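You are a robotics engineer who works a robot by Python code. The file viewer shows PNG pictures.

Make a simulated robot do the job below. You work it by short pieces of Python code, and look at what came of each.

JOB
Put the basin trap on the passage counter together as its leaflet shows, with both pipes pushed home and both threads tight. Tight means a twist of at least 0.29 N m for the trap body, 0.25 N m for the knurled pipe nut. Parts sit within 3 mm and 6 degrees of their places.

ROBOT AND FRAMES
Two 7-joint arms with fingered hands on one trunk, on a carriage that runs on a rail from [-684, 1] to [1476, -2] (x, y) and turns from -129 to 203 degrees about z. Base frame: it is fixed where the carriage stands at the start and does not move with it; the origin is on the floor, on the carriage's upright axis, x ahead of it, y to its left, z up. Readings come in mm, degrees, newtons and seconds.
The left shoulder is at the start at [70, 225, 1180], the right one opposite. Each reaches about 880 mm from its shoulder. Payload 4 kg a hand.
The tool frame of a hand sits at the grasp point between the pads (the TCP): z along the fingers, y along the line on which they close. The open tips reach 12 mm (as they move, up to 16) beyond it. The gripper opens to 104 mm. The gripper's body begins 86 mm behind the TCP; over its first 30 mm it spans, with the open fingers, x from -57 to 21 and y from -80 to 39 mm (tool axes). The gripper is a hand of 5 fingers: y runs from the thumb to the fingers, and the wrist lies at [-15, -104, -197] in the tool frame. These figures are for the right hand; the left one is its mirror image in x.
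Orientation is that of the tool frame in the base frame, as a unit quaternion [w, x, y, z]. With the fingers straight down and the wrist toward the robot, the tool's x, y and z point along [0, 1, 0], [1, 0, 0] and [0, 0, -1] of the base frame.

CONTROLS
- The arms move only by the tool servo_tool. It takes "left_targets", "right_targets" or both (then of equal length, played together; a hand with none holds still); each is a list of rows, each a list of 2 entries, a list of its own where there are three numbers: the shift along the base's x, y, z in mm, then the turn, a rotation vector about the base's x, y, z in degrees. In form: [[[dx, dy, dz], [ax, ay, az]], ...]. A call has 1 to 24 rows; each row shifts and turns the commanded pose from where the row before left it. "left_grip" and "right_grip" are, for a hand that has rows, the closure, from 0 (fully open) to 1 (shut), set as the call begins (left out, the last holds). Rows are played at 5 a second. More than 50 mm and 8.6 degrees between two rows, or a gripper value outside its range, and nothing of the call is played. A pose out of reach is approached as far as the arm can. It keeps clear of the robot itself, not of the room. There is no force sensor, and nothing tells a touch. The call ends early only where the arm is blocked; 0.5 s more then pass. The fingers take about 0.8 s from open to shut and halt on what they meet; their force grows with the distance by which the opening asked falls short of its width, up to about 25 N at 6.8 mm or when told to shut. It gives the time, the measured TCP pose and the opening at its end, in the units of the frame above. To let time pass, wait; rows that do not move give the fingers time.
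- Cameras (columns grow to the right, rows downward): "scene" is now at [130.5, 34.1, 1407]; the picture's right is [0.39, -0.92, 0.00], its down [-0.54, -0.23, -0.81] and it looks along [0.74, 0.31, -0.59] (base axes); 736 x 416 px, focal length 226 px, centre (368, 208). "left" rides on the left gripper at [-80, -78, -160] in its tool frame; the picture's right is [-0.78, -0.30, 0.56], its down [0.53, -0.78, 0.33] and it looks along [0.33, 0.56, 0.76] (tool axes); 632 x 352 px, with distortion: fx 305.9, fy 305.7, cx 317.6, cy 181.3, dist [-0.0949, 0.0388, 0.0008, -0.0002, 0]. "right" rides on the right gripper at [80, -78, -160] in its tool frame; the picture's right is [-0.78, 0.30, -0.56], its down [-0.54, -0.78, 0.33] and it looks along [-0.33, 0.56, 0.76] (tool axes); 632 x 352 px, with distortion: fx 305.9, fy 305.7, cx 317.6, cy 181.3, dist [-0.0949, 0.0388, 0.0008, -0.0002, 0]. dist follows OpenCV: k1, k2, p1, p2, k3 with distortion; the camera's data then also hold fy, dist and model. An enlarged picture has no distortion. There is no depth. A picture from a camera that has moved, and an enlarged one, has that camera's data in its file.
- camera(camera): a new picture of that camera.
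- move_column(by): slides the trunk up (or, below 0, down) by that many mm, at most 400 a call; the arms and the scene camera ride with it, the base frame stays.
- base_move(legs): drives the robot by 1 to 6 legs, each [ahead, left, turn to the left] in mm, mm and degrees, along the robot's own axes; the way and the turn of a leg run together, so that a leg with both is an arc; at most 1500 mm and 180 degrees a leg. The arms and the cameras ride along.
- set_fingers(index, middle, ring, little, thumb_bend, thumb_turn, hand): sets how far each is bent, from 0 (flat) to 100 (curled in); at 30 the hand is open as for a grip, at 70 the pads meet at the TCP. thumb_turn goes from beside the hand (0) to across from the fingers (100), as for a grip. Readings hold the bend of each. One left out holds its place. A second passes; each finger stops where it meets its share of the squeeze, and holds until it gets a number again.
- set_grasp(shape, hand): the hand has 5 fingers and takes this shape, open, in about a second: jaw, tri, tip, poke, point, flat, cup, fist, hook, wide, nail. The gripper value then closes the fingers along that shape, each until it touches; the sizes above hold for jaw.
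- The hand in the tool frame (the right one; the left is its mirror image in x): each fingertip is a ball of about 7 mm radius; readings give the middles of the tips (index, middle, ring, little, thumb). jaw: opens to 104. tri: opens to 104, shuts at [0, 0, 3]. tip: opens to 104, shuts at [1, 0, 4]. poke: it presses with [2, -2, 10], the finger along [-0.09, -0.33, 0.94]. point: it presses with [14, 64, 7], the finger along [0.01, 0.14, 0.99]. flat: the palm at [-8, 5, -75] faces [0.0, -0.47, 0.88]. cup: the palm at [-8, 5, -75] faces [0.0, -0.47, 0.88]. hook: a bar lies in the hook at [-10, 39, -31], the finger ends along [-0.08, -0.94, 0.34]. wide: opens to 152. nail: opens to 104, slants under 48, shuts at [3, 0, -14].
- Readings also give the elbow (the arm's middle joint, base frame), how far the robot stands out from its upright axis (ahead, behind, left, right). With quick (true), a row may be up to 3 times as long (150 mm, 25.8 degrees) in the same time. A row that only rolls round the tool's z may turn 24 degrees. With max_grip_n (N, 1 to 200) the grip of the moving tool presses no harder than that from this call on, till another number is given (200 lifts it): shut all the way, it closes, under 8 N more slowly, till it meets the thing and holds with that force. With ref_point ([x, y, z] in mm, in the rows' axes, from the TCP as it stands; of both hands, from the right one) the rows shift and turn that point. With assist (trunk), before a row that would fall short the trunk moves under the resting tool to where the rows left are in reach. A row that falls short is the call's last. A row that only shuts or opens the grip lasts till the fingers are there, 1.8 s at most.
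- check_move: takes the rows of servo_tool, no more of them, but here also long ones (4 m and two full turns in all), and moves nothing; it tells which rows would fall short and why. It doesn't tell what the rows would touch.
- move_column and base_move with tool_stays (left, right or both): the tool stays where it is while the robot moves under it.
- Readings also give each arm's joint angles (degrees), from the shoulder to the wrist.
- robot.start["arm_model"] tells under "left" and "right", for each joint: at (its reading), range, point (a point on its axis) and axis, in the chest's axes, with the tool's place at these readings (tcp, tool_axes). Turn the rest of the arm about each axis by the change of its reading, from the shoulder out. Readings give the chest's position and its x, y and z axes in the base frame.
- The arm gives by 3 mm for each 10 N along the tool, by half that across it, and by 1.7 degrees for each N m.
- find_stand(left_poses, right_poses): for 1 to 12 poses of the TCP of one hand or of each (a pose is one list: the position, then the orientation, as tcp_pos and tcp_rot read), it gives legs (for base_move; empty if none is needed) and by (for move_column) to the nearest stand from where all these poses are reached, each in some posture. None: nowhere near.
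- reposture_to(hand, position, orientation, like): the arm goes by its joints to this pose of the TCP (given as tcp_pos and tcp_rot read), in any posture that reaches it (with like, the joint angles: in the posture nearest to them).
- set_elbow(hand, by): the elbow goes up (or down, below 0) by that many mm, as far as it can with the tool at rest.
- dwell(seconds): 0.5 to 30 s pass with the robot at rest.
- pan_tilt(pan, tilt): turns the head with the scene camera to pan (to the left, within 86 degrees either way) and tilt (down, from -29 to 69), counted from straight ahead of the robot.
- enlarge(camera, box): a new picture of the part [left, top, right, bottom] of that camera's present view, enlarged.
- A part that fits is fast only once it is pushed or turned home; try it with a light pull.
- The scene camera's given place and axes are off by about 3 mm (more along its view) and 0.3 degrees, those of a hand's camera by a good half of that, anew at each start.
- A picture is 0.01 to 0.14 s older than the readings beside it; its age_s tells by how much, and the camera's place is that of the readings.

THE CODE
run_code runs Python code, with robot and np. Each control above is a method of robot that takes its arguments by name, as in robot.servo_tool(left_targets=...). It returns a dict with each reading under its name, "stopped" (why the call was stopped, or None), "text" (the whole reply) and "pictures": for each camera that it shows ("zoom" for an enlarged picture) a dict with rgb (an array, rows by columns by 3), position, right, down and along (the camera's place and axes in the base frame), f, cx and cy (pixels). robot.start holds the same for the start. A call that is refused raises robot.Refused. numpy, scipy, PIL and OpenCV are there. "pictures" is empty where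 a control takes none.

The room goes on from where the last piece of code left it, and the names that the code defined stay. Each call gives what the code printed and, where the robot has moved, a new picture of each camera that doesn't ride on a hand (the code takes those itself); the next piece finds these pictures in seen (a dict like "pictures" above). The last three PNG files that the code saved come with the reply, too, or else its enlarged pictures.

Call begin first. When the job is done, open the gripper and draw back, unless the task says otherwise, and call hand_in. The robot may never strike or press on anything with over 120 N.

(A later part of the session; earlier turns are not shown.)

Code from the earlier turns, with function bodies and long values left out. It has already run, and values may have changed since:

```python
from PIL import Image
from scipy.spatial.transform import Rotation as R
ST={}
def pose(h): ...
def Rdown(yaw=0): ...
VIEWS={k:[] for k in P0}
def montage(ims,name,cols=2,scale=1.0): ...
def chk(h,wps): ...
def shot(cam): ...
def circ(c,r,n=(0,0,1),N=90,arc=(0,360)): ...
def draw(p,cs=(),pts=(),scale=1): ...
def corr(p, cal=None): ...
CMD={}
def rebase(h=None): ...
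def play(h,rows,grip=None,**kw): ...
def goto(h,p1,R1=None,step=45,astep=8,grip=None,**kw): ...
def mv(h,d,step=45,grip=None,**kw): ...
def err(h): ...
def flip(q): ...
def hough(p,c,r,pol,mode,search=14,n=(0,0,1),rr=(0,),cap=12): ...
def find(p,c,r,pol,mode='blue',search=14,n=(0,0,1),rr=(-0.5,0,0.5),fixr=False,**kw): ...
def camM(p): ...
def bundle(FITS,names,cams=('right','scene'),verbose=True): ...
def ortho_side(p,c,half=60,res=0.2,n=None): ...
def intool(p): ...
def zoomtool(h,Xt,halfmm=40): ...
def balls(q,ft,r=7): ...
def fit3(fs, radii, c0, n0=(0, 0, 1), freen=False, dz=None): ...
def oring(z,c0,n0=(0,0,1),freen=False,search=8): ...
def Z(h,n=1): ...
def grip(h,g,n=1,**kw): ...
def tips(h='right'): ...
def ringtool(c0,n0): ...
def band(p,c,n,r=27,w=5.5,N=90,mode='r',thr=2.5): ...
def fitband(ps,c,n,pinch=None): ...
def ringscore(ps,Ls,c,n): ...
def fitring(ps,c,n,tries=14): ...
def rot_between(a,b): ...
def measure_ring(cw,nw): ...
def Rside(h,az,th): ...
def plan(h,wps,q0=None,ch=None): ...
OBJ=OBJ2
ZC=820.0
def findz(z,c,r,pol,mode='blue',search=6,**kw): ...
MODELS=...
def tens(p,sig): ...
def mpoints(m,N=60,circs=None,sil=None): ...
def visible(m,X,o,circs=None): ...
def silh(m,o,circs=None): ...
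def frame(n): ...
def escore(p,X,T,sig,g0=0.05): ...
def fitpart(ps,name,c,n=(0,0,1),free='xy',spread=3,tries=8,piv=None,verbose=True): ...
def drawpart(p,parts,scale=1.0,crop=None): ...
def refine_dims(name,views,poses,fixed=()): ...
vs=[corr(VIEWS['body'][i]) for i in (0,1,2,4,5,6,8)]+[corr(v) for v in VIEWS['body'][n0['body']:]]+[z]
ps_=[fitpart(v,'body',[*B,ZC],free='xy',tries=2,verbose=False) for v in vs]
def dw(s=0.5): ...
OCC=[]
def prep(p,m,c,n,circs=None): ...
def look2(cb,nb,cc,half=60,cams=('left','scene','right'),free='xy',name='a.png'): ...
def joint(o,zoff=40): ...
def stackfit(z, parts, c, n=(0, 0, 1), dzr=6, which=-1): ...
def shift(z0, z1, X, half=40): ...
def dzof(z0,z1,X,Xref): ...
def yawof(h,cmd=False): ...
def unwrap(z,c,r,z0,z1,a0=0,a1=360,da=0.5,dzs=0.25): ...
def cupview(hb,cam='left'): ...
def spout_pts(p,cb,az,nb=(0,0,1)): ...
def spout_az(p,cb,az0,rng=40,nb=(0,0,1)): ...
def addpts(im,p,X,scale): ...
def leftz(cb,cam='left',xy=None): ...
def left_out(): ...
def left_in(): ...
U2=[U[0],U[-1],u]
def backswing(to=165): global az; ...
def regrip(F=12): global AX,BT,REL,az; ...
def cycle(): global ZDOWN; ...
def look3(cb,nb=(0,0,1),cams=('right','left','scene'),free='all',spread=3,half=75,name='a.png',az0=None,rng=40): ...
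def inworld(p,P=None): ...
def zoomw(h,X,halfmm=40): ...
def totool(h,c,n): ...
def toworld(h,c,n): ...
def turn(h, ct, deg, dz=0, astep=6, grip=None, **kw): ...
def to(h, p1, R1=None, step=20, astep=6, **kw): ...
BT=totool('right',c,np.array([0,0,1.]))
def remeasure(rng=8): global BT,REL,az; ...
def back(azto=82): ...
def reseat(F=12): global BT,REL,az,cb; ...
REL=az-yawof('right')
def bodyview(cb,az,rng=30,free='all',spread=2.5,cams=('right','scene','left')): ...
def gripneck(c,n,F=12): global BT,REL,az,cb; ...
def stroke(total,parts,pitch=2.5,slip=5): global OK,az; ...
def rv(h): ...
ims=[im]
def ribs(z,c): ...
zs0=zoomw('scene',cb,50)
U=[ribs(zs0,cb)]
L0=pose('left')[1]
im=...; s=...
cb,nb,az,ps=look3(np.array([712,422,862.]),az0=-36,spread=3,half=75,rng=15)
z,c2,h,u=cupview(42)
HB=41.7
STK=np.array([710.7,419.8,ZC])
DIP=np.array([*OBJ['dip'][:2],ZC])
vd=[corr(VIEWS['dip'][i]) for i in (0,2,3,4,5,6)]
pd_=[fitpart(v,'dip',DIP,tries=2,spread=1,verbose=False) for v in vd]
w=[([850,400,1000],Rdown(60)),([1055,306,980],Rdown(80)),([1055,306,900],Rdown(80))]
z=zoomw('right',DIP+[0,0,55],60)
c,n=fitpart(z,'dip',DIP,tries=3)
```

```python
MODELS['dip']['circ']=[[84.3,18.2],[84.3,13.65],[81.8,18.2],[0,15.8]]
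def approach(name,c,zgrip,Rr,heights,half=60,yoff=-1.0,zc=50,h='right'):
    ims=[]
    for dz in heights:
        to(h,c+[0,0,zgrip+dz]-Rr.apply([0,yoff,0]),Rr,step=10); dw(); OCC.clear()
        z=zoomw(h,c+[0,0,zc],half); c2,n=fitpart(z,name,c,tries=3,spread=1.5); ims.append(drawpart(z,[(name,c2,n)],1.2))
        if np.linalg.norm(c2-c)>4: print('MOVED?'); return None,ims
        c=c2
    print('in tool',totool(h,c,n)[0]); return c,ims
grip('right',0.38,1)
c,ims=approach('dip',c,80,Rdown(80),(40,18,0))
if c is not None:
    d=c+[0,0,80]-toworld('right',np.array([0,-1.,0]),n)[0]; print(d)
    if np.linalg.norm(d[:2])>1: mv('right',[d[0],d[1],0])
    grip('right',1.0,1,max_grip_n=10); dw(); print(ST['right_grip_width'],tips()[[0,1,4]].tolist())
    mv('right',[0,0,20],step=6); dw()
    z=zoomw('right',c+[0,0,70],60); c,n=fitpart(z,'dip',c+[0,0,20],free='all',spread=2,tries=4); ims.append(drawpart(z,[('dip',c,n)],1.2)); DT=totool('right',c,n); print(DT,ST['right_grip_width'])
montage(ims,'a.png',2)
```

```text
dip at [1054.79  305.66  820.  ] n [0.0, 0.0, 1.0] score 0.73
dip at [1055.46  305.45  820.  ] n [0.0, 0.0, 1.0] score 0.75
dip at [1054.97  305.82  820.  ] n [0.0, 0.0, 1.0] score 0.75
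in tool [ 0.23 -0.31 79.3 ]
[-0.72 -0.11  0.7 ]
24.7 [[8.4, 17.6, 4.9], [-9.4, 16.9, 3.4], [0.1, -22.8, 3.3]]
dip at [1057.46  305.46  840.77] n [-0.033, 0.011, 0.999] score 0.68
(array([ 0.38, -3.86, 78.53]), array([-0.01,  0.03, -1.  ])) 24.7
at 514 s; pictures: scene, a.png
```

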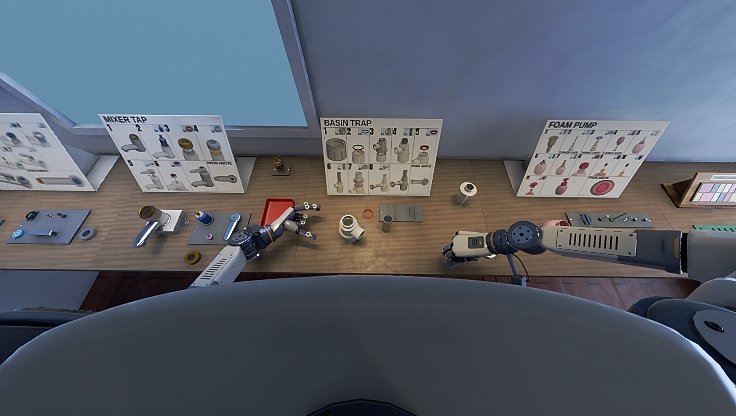

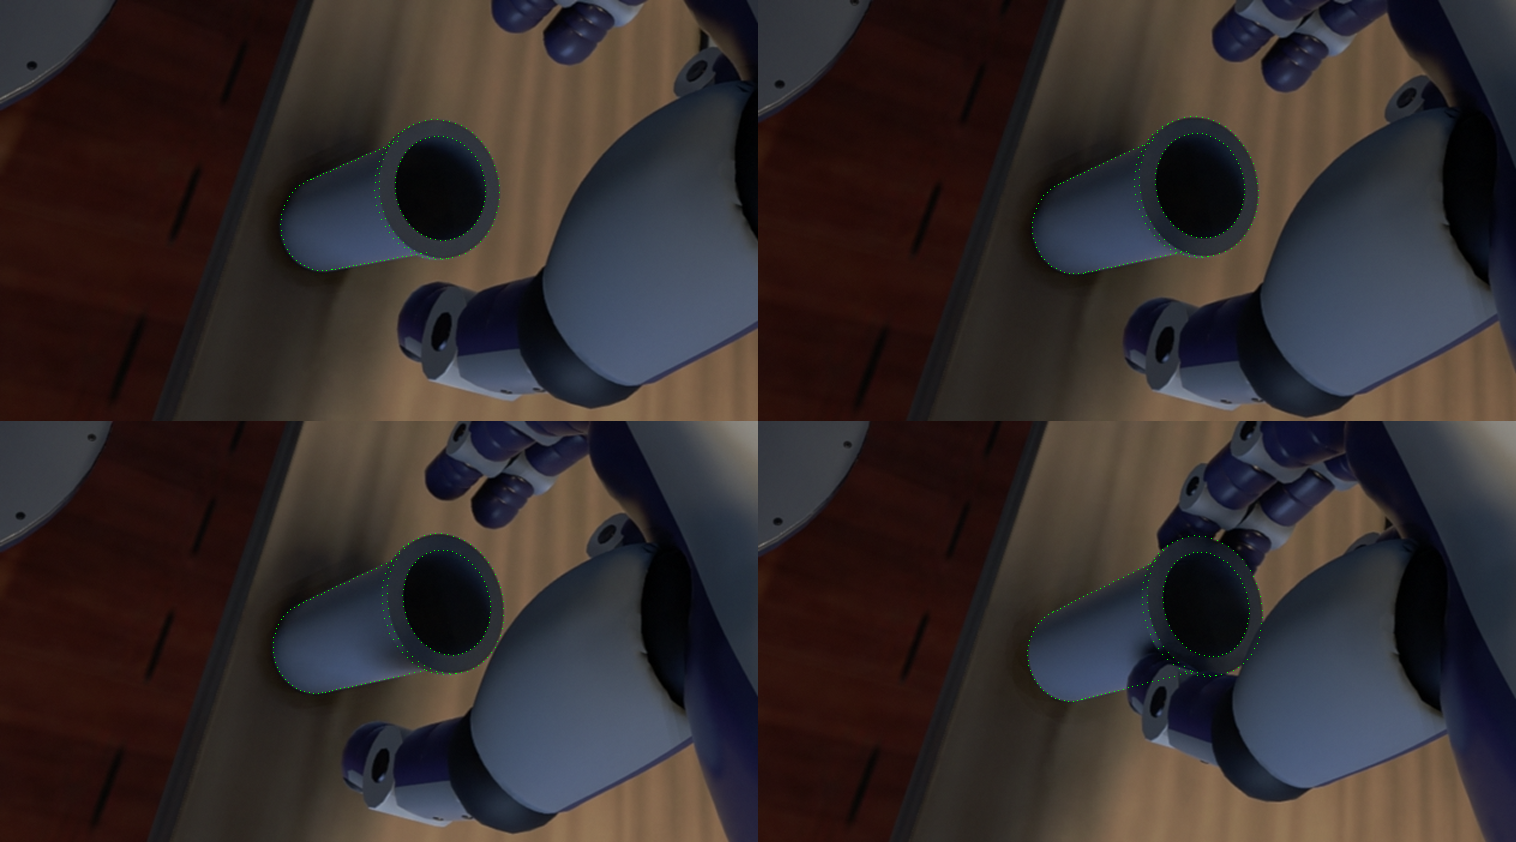

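```python
def place_pose(h,T,c,yaw=None):
    Rr=pose(h)[1] if yaw is None else Rdown(yaw)
    Rr=rot_between(Rr.apply(T[1]),[0,0,1])*Rr
    return np.array(c)-Rr.apply(T[0]),Rr
def relfit(name,T,ref=(('body',None),),cams=('right','left','scene'),half=75,zc=20,free='all',h='right',spread=1.5,out='a.png'):
    # register every camera on the standing body, then fit the held part in all views together
    c,n=toworld(h,*T); B0=STK+[0,0,HB]; ps=[]
    for cam in cams:
        z=zoomw(cam,(c+B0+[0,0,70])/2+[0,0,zc],half if cam!='scene' else 60); OCC[:]=[(name,c,n)]
        b,_=fitpart(z,'body',B0,tries=3,spread=1.3,verbose=False); z=dict(z); z['position']=z['position']+B0-b; ps.append(z); print(cam,'body off',(b-B0)[:2],end=' | ')
    print(); OCC[:]=[('body',B0,(0,0,1))]
    c,n=fitpart(ps,name,c,n,free=free,spread=spread,tries=5)
    OCC[:]=[('body',B0,(0,0,1)),(name,c,n)]
    ims=[drawpart(p,[('body',B0,(0,0,1)),(name,c,n)],1.2 if p['cam']!='scene' else 1.5) for p in ps]; ims=[i[100:522,170:928] if i.shape[1]>900 else i for i in ims]
    montage(ims,out,2); print('rel to neck top',c-B0-[0,0,83.4],'tilt',np.degrees(n[:2])); return c,n
NT=STK+[0,0,HB+83.4]
mv('right',[0,0,120],step=25)
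p1,R1=place_pose('right',DT,NT+[0,0,16],80); to('right',p1,R1,step=30); dw()
c,n=relfit('dip',DT,half=85)
```

```text
right body off [ 2.87 -0.74] | left body off [0.52 0.27] | scene body off [-0.17  1.41] | 
dip at [713.62 416.96 963.18] n [0.005, 0.005, 1.0] score 0.58
rel to neck top [ 2.92 -2.84 18.08] tilt [0.26 0.27]
at 519 s; pictures: scene, a.png
```

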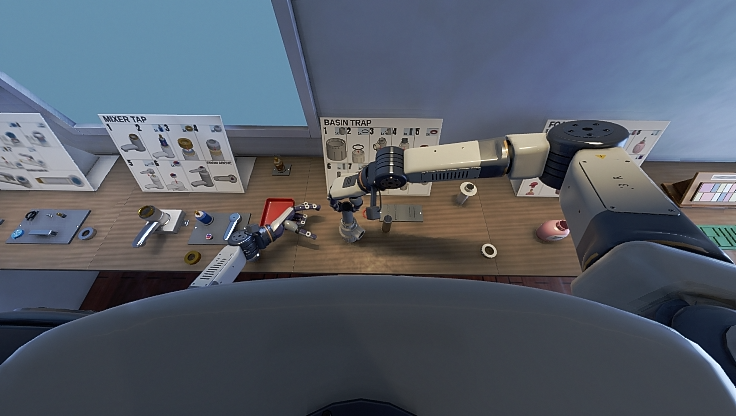

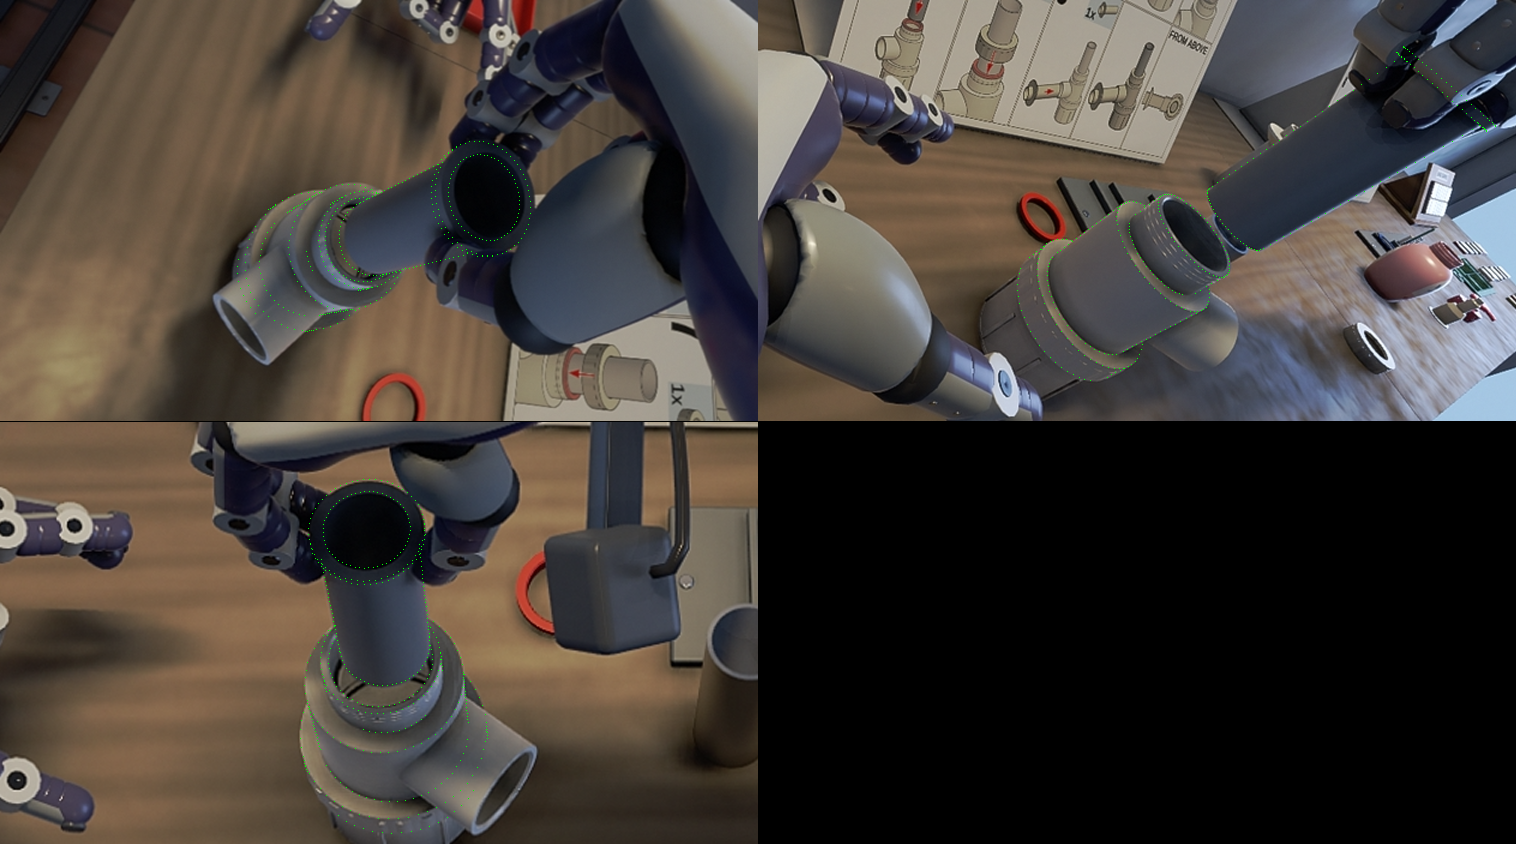

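```python
d=NT-c; mv('right',[d[0],d[1],-12],step=4); dw()
c,n=relfit('dip',DT,half=80); print(err('right'))
d=NT-c; mv('right',[d[0],d[1],-2],step=3); mv('right',[0,0,-16],step=4); dw(); Image.open('a.png').save('b.png')
c,n=relfit('dip',DT,half=80); print(err('right'))
```

```text
right body off [1.41 0.51] | left body off [0.52 0.31] | scene body off [-0.41  1.13] | 
dip at [712.22 422.61 950.1 ] n [-0.005, -0.013, 1.0] score 0.60
rel to neck top [1.52 2.81 5.  ] tilt [-0.29 -0.73]
(array([4.08, 0.56, 0.88]), array([-0.28,  0.19, -0.3 ]))
right body off [ 1.15 -0.68] | left body off [0.46 0.31] | scene body off [-0.37  1.16] | 
dip at [710.38 417.82 932.84] n [-0.009, -0.01, 1.0] score 0.57
rel to neck top [ -0.32  -1.98 -12.26] tilt [-0.53 -0.55]
(array([ 2.9 , -2.23,  0.78]), array([-0.28,  0.19, -0.3 ]))
at 523 s; pictures: scene, b.png, a.png
```

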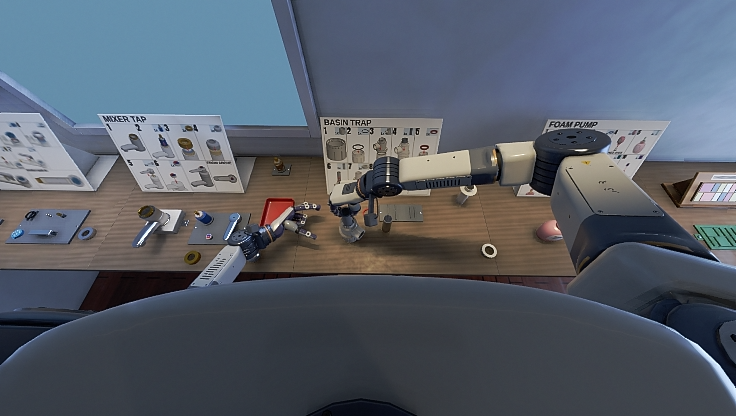

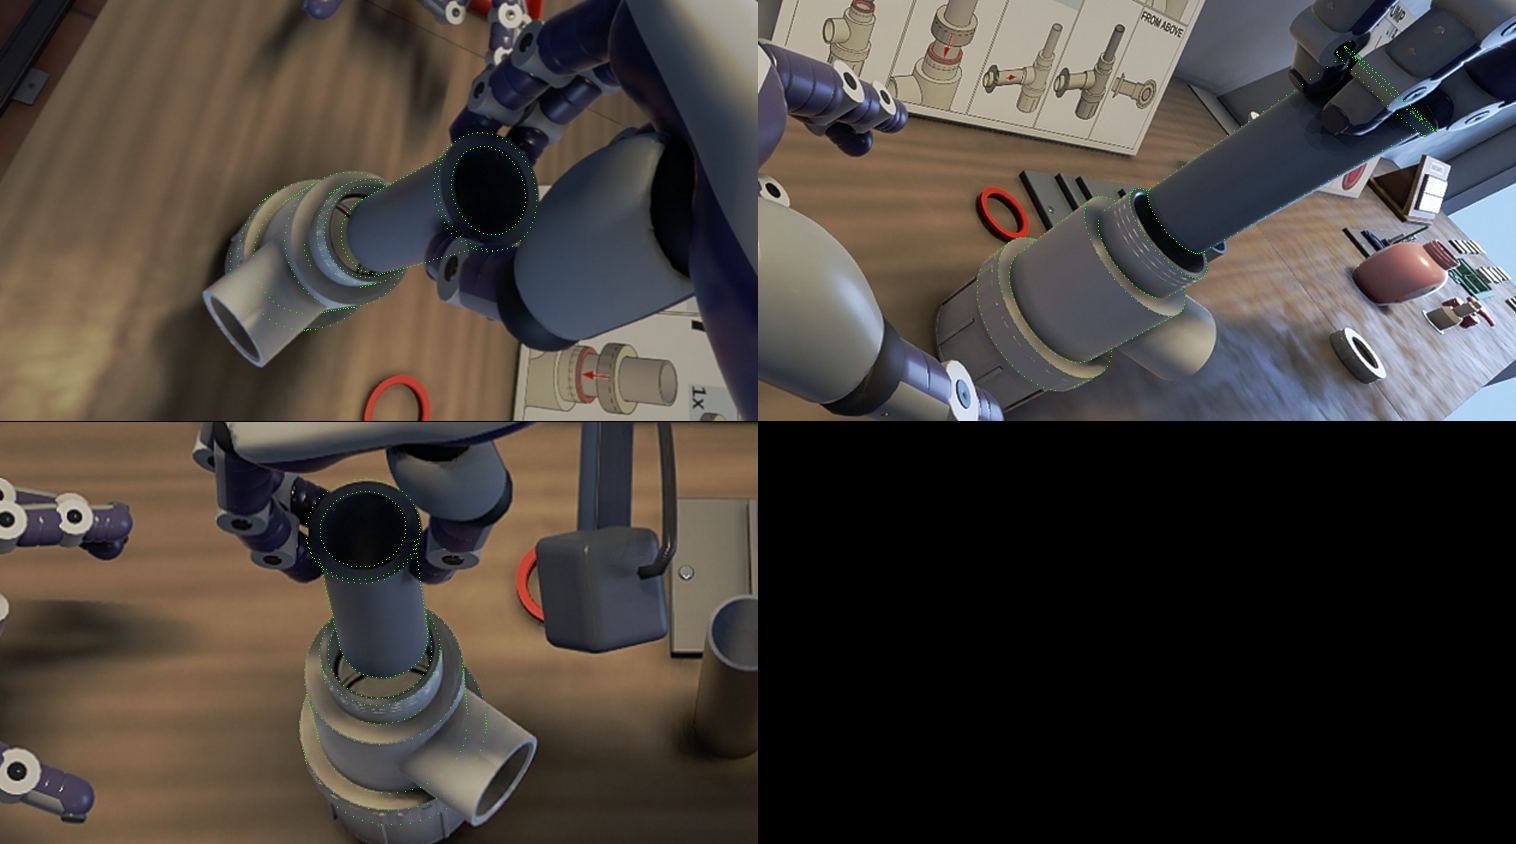

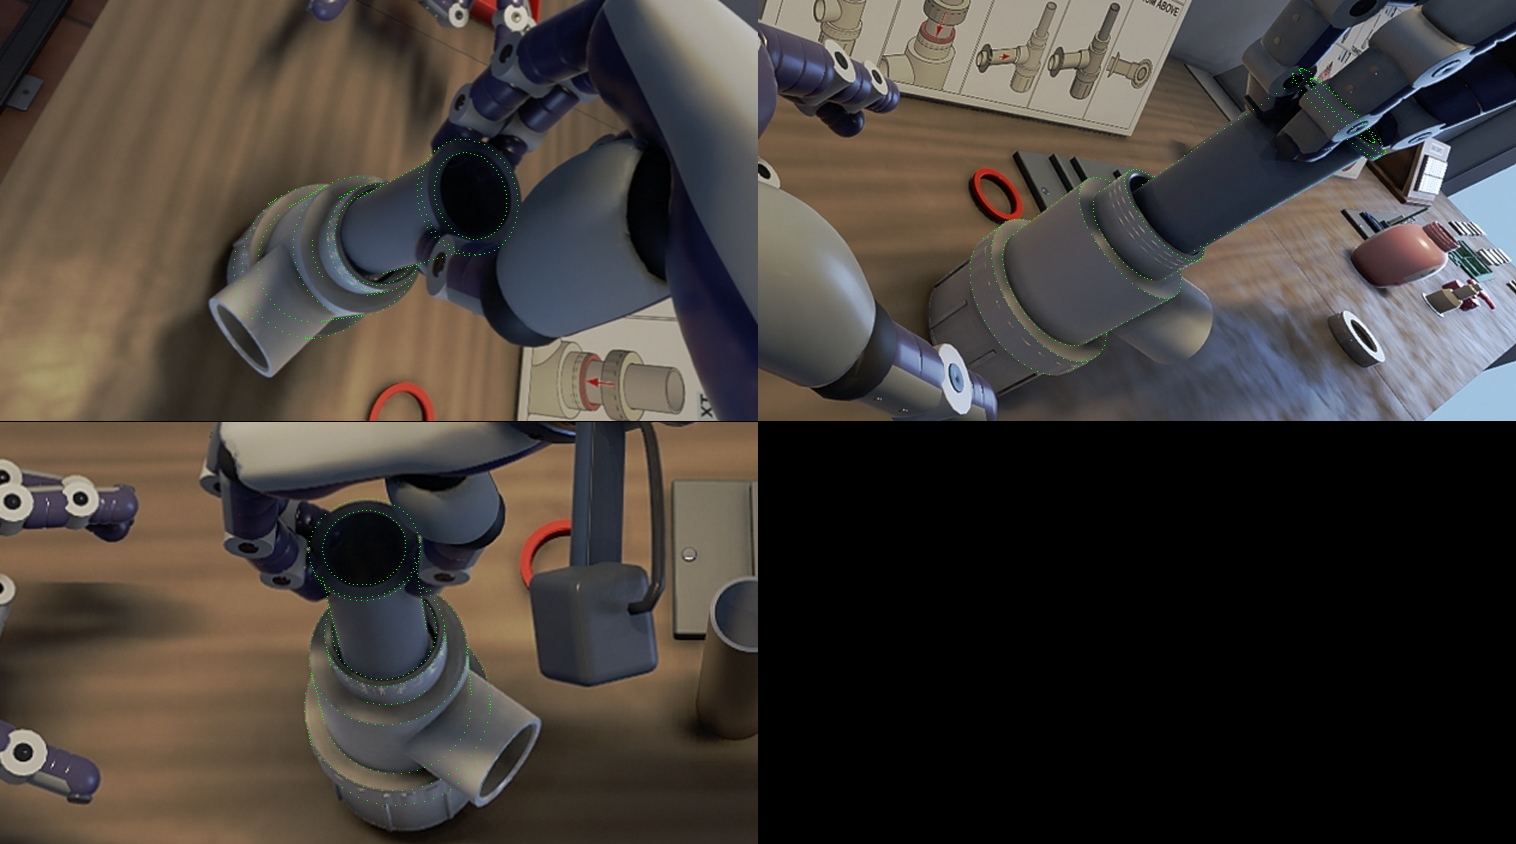

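```python
mv('right',[0.15,0.8,-1],step=3); dw(); c,n=relfit('dip',DT,half=80)
for k in range(5):
    d=(NT-c)*0.4; d[np.abs(d)<0.25]=0
    mv('right',[d[0],d[1],-4],step=2); dw(); c0=c.copy(); c,n=relfit('dip',DT,half=75,cams=('left','scene')); print('  err',err('right')[0],'tool',totool('right',c,n)[0])
    if c[2]>c0[2]-1.5: print('stalled'); break
```

```text
right body off [1.43 0.85] | left body off [0.35 0.19] | scene body off [-0.08  1.09] | 
dip at [709.77 417.34 934.12] n [-0.003, 0.0, 1.0] score 0.56
rel to neck top [ -0.93  -2.46 -10.98] tilt [-0.14  0.01]
left body off [ 1.48 -0.4 ] | scene body off [0.07 0.38] | 
dip at [712.46 417.61 926.84] n [-0.051, 0.036, 0.998] score 0.62
rel to neck top [  1.76  -2.19 -18.26] tilt [-2.92  2.05]
  err [ 2.38 -1.22  0.68] tool [ 2.11 -7.79 78.33]
left body off [0.41 0.15] | scene body off [-0.31  1.01] | 
dip at [712.22 416.04 922.78] n [-0.055, 0.055, 0.997] score 0.62
rel to neck top [  1.52  -3.76 -22.32] tilt [-3.17  3.18]
  err [ 2.98 -0.39  0.88] tool [ 5.36 -8.25 78.58]
left body off [0.47 0.21] | scene body off [-0.08  1.1 ] | 
dip at [710.2  418.78 919.74] n [-0.043, 0.043, 0.998] score 0.62
rel to neck top [ -0.5   -1.02 -25.36] tilt [-2.44  2.48]
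  err [1.29 0.3  2.18] tool [ 4.77 -8.44 78.91]
left body off [0.43 0.11] | scene body off [-0.11  0.82] | 
dip at [711.34 417.28 914.02] n [-0.044, 0.062, 0.997] score 0.60
rel to neck top [  0.64  -2.52 -31.08] tilt [-2.5   3.53]
  err [ 1.89 -0.51  0.48] tool [ 5.76 -9.17 78.9 ]
left body off [0.38 0.14] | scene body off [-0.14  0.88] | 
dip at [710.14 420.05 913.64] n [-0.026, 0.028, 0.999] score 0.57
rel to neck top [ -0.56   0.25 -31.46] tilt [-1.52  1.63]
  err [ 3.04 -1.82  1.38] tool [ 3.11 -6.46 76.28]
stalled
at 532 s; pictures: scene, a.png
```

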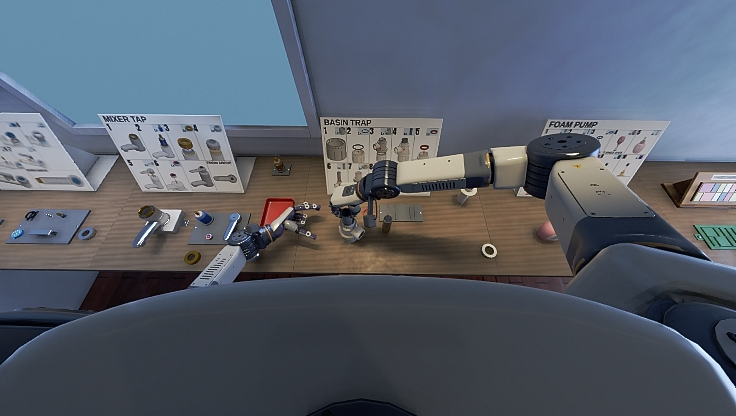

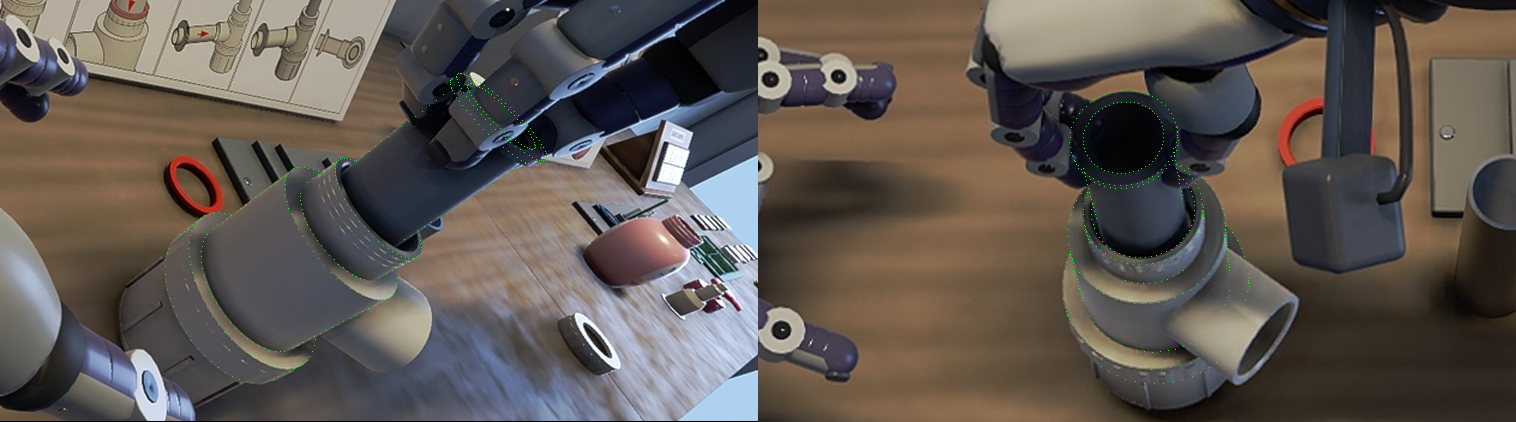

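```python
DT=totool('right',c-[0,0,2],n)
c,n=relfit('dip',DT,half=70,spread=2); top=c+n*80; print('top off',top-NT,totool('right',c,n))
```

```text
right body off [0.32 1.34] | left body off [0.39 0.15] | scene body off [-0.15  1.09] | 
dip at [710.29 418.53 911.91] n [-0.027, 0.057, 0.998] score 0.60
rel to neck top [ -0.41  -1.27 -33.19] tilt [-1.53  3.24]
top off [-2.53  3.25 46.65] (array([ 4.58, -6.95, 77.99]), array([-0.05,  0.07, -1.  ]))
at 532 s; pictures: a.png
```

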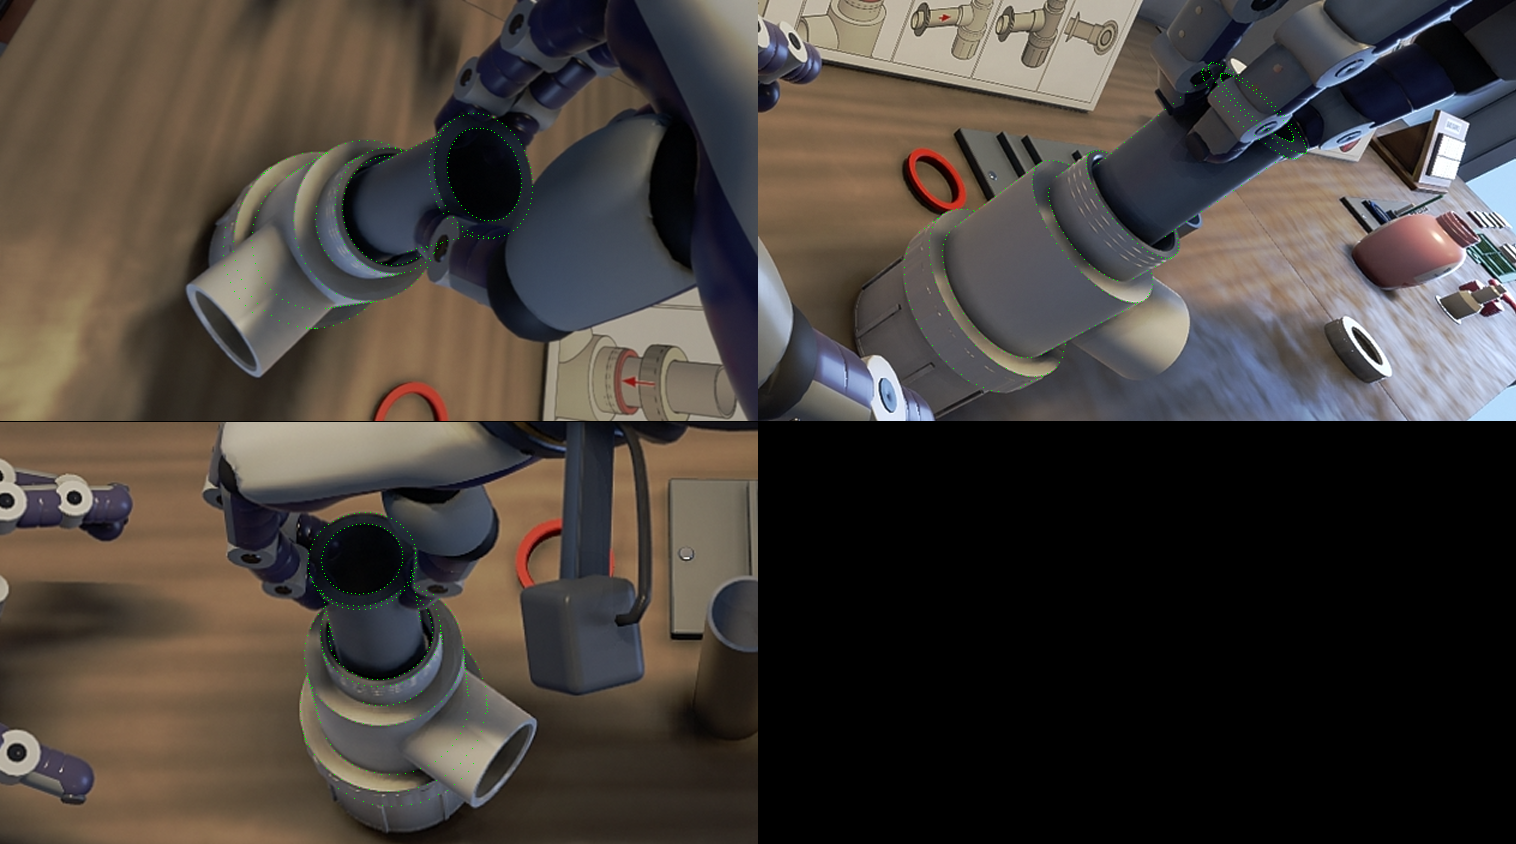

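```python
def straighten(h,c,n,piv,gain=1.0,tgt=None):
    p,Rr=pose(h); dR=R.from_rotvec(rot_between(n,[0,0,1]).as_rotvec()*gain); P=c+n*piv
    p1=P+dR.apply(p-P)
    if tgt is not None: p1[:2]+=0.6*(tgt-P)[:2]
    rebase(h); return goto(h,p1,dR*Rr,step=2,astep=1.5)
DT=totool('right',c,n); straighten('right',c,n,13,0.85,NT); mv('right',[0,0,-12],step=3); dw()
c,n=relfit('dip',DT,half=65,spread=2); print('top off',c+n*80-NT,err('right')[0]); DT=totool('right',c,n)
d=(NT-(c+n*80))*0.5; dz=959.5-pose('right')[0][2]
mv('right',[d[0],d[1],dz],step=3); dw()
c,n=relfit('dip',DT,half=65,spread=2); print('top off',c+n*80-NT,err('right')[0],pose('right')[0])
```

```text
right body off [-0.5   1.24] | left body off [ 0.7  -0.19] | scene body off [-0.08  0.77] | 
dip at [711.02 417.46 900.55] n [-0.03, 0.063, 0.998] score 0.58
rel to neck top [  0.32  -2.34 -44.55] tilt [-1.69  3.6 ]
top off [-2.04  2.7  35.26] [-1.63  1.52  0.61]
right body off [0.11 0.22] | left body off [ 1.7  -1.21] | scene body off [ 0.44 -0.57] | 
dip at [711.09 416.57 881.41] n [-0.026, 0.063, 0.998] score 0.57
rel to neck top [  0.39  -3.23 -63.69] tilt [-1.47  3.64]
top off [-1.66  1.84 16.13] [-1.65  1.27  1.11] [708.3 420.8 960. ]
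at 537 s; pictures: scene, a.png
```

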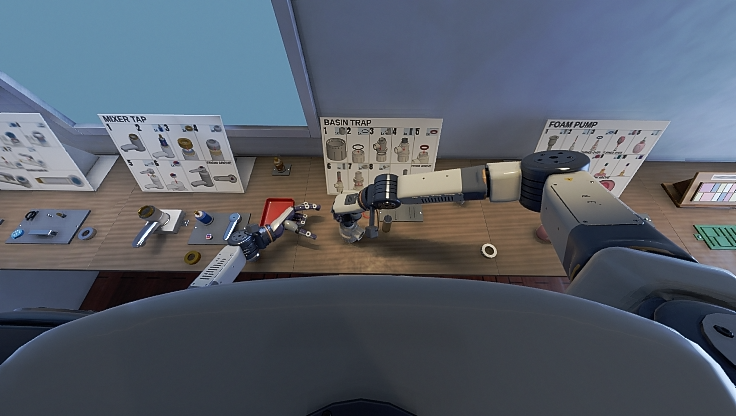

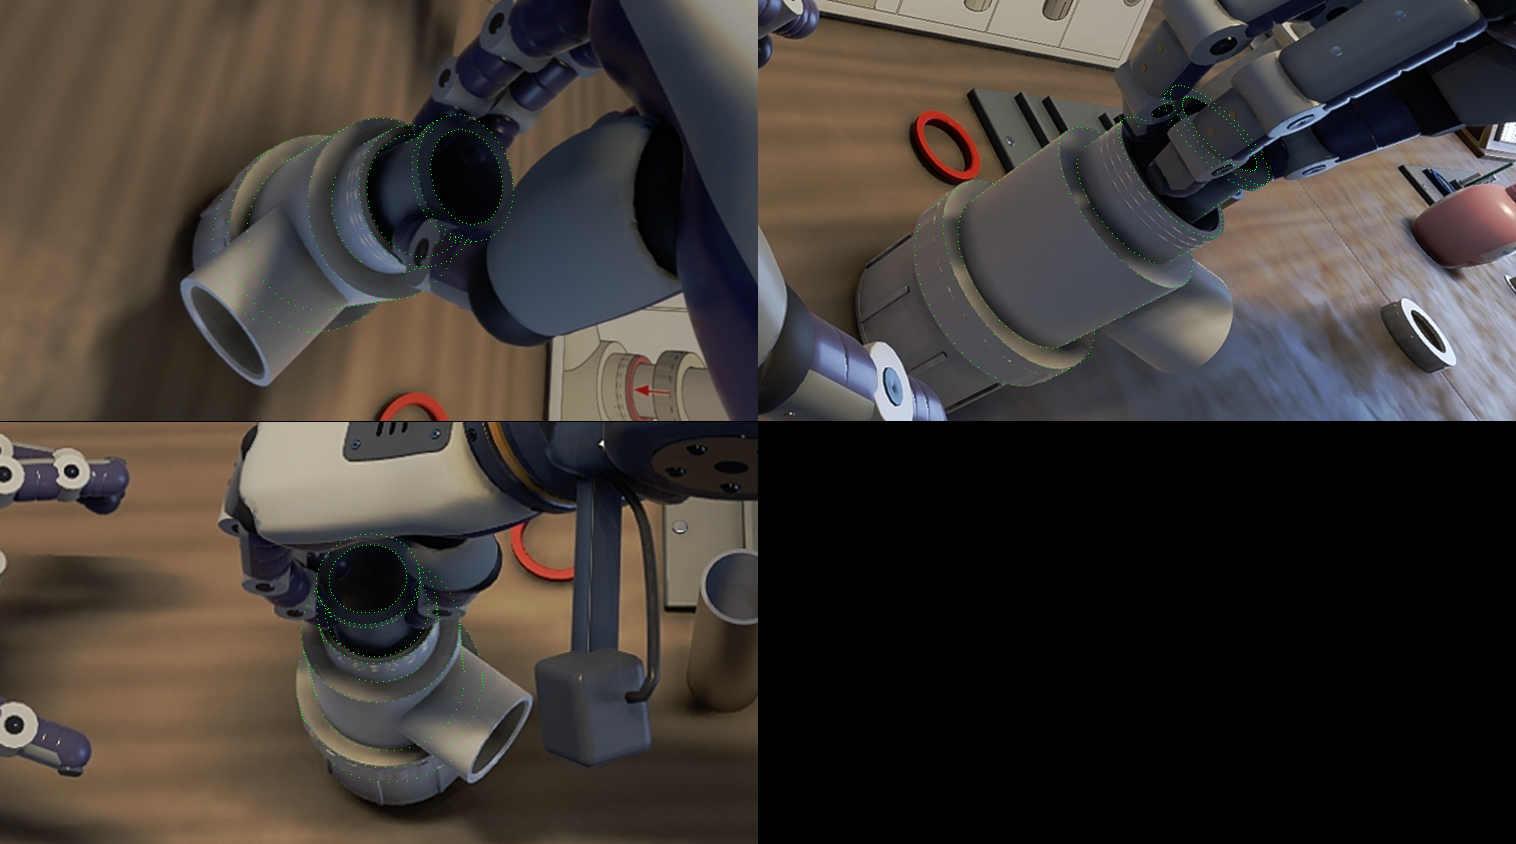

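```python
mv('right',[0.8,-0.9,-1],step=2); grip('right',0.55,1); dw(1)
z1=zoomw('right',NT,40); z2=zoomw('left',NT,40)
mv('right',[0,0,30],step=8); grip('right',0.3,1); to('right',NT+[0,0,45]+Rdown(80).apply([-45,45,0]),Rdown(80)); dw()
z3=zoomw('right',NT-[0,0,10],35); z4=zoomw('scene',NT,35)
montage([z1,z2,z3,z4],'a.png',2,1.2)
```

```text
at 543 s; pictures: scene, a.png
```

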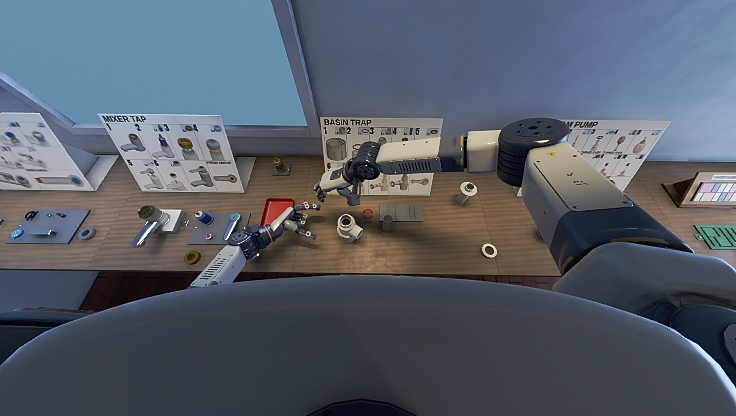

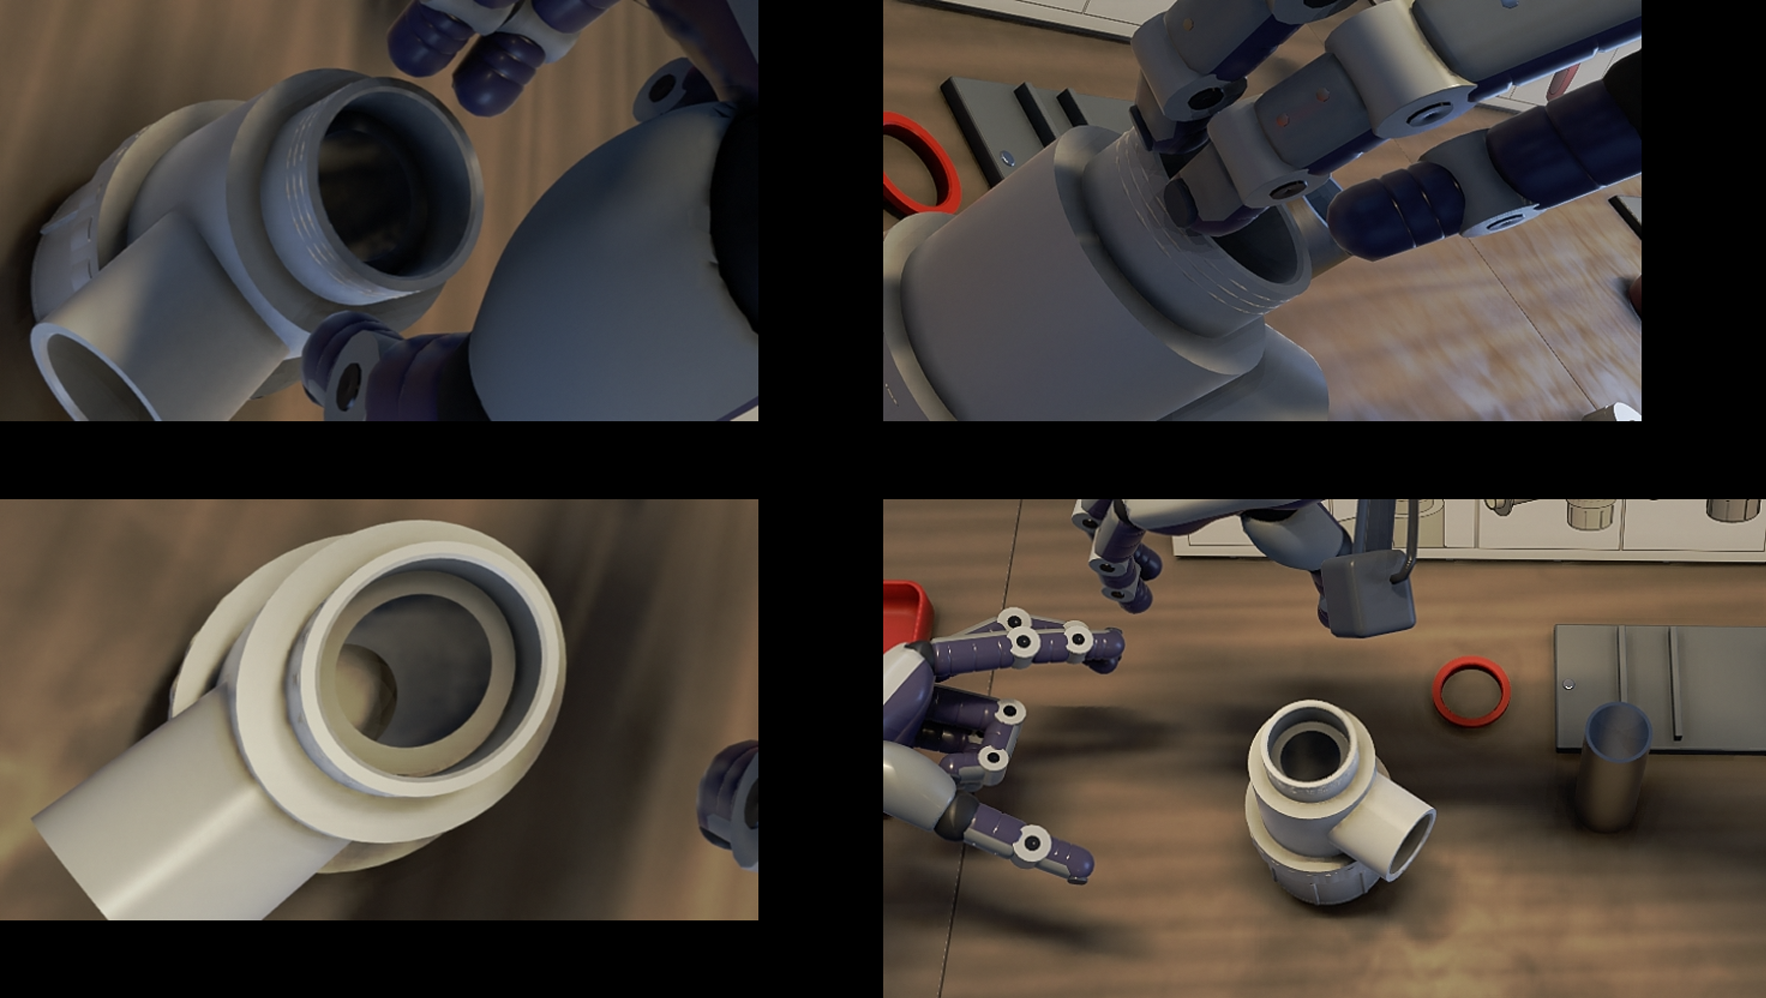

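```python
OCC.clear()
def scan_depth(z,b,rs,zr=(40,83)):
    out=[]
    for r in rs:
        best=[]
        for zz in np.arange(zr[0],zr[1],0.25):
            X=circ(b+[0,0,zz],r,N=72); T=np.roll(X,-1,0)-np.roll(X,1,0); T/=np.linalg.norm(T,axis=1)[:,None]
            d=z['position']-X; Y=X+d*((b[2]+83.4-X[:,2])/d[:,2])[:,None]; v=np.linalg.norm((Y-b)[:,:2],axis=1)<18
            if v.sum()>15: best.append((escore(z,X[v],T[v],1.0).mean(),zz))
        best.sort(reverse=True); out.append((r,round(83.4-best[0][1],2),round(float(best[0][0]),2)))
    return out
for z in (z3,z4):
    b,_=fitpart(z,'body',STK+[0,0,HB],tries=3); print(scan_depth(z,b,[13.65,18.2],(45,78)))
for i in (0,1,3):
    print(scan_depth(vs[i],ps_[i][0],[16,16.5,17,17.5,18.4],(50,76)))
zl=zoomw('left',OBJ['red'][:3],22); montage([zl,zoomw('scene',OBJ['red'][:3],30)],'a.png',2,1.2)
```

```text
body at [703.52 423.35 861.7 ] n [0.0, 0.0, 1.0] score 0.70
[(13.65, np.float64(15.15), 0.59), (18.2, np.float64(15.15), 0.72)]
body at [703.5  422.41 861.7 ] n [0.0, 0.0, 1.0] score 0.73
[(13.65, np.float64(15.9), 0.91), (18.2, np.float64(15.9), 0.81)]
[(16, np.float64(17.4), 0.82), (16.5, np.float64(18.4), 0.82), (17, np.float64(20.15), 0.82), (17.5, np.float64(21.65), 0.81), (18.4, np.float64(24.15), 0.78)]
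[(16, np.float64(23.65), 0.77), (16.5, np.float64(26.65), 0.78), (17, np.float64(28.65), 0.77), (17.5, np.float64(31.9), 0.74), (18.4, np.float64(33.4), 0.65)]
[(16, np.float64(14.9), 0.75), (16.5, np.float64(16.4), 0.75), (17, np.float64(13.4), 0.72), (17.5, np.float64(14.65), 0.79), (18.4, np.float64(17.65), 0.84)]
at 543 s; pictures: a.png
```

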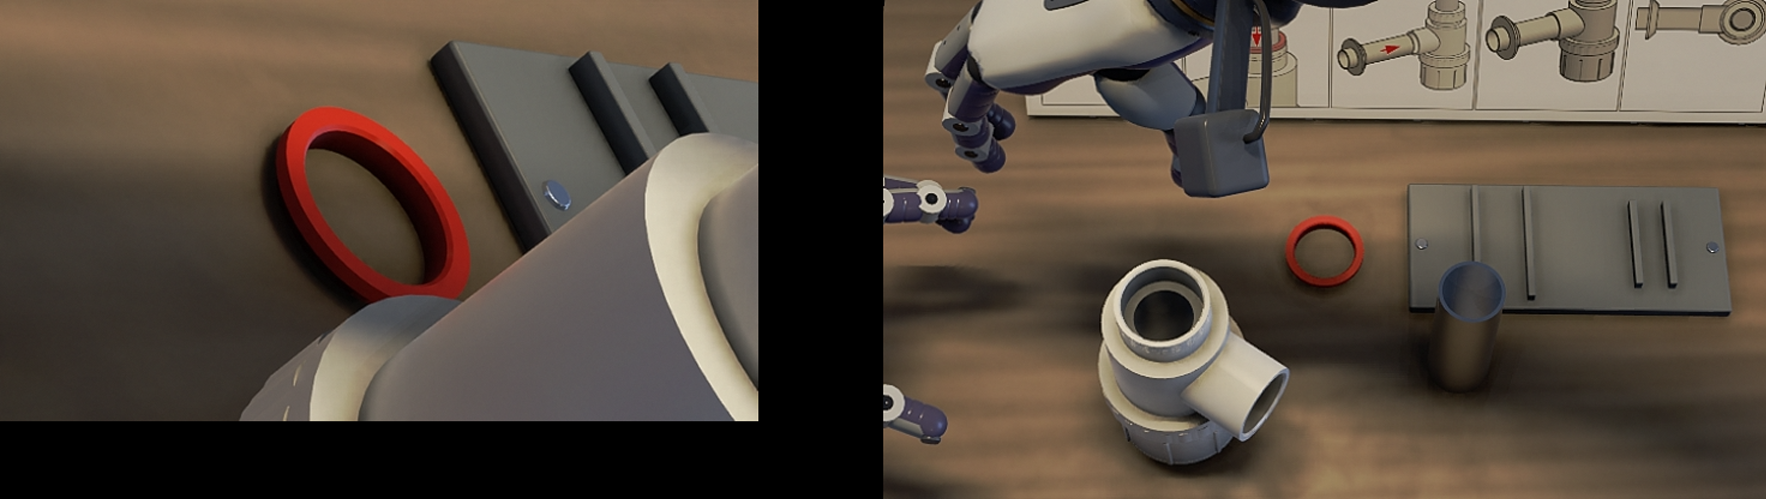

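```python
STK=np.array([703.5,422.9,ZC]); NT=STK+[0,0,HB+83.4]
MODELS['red']=dict(circ=[[5.5,21.4],[5.5,17.0],[3.0,21.4],[0,16.2]],sol=lambda c:[(c[2][0],c[0][0],c[0][1])])
RED=np.array([*OBJ['red'][:2],ZC])
vr=[corr(v) for v in VIEWS['red'] if v['cam']!='scene']; 
def redfit(z,c,search=5):
    f=find(z,c+[0,0,5.0],21.4,-1,'red',search,fixr=True,thr=3); return f['c']-[0,0,5.0],f['nin']
Rr=Rdown(75); w=[(RED+[0,0,170],Rr),(RED+[0,0,11],Rr)]; rebase('right'); plan('right',w)
to('right',RED+[0,0,175],Rr,grip=0.48); c=RED.copy(); ims=[]
for hh in (90,45,22):
    to('right',c+[0,0,hh]-Rr.apply([0,-1,0]),Rr,step=12); dw()
    z=zoomw('right',c,45); c2,k=redfit(z,c); print(hh,c2,k,totool('right',c2,n)[0]); ims.append(draw(z,[(c2+[0,0,5],21.4)]))
    if np.linalg.norm(c2-c)>4 or k<40: print('MOVED?'); break
    c=c2
ims.append(shot('left')['rgb']); montage(ims,'a.png',2,1.2); print(ST['right_grip_width'])
```

```text
[776.68 508.79 990.  ] err 0.0 [ 54.  29. -80.  88.  72. -45. -22.] [1143.  323. 1252.]
[776.68 508.79 831.  ] err 0.0 [ 35.  15. -65.  58.  72. -40. -52.] [1066.  271. 1163.]
90 [776.23 510.01 820.  ] 79 [-2.91 -0.26 91.39]
45 [775.18 510.06 820.  ] 86 [-0.17  1.58 43.09]
22 [775.53 510.15 820.  ] 86 [-0.8  -2.1  22.09]
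53.3
at 551 s; pictures: scene, a.png
```

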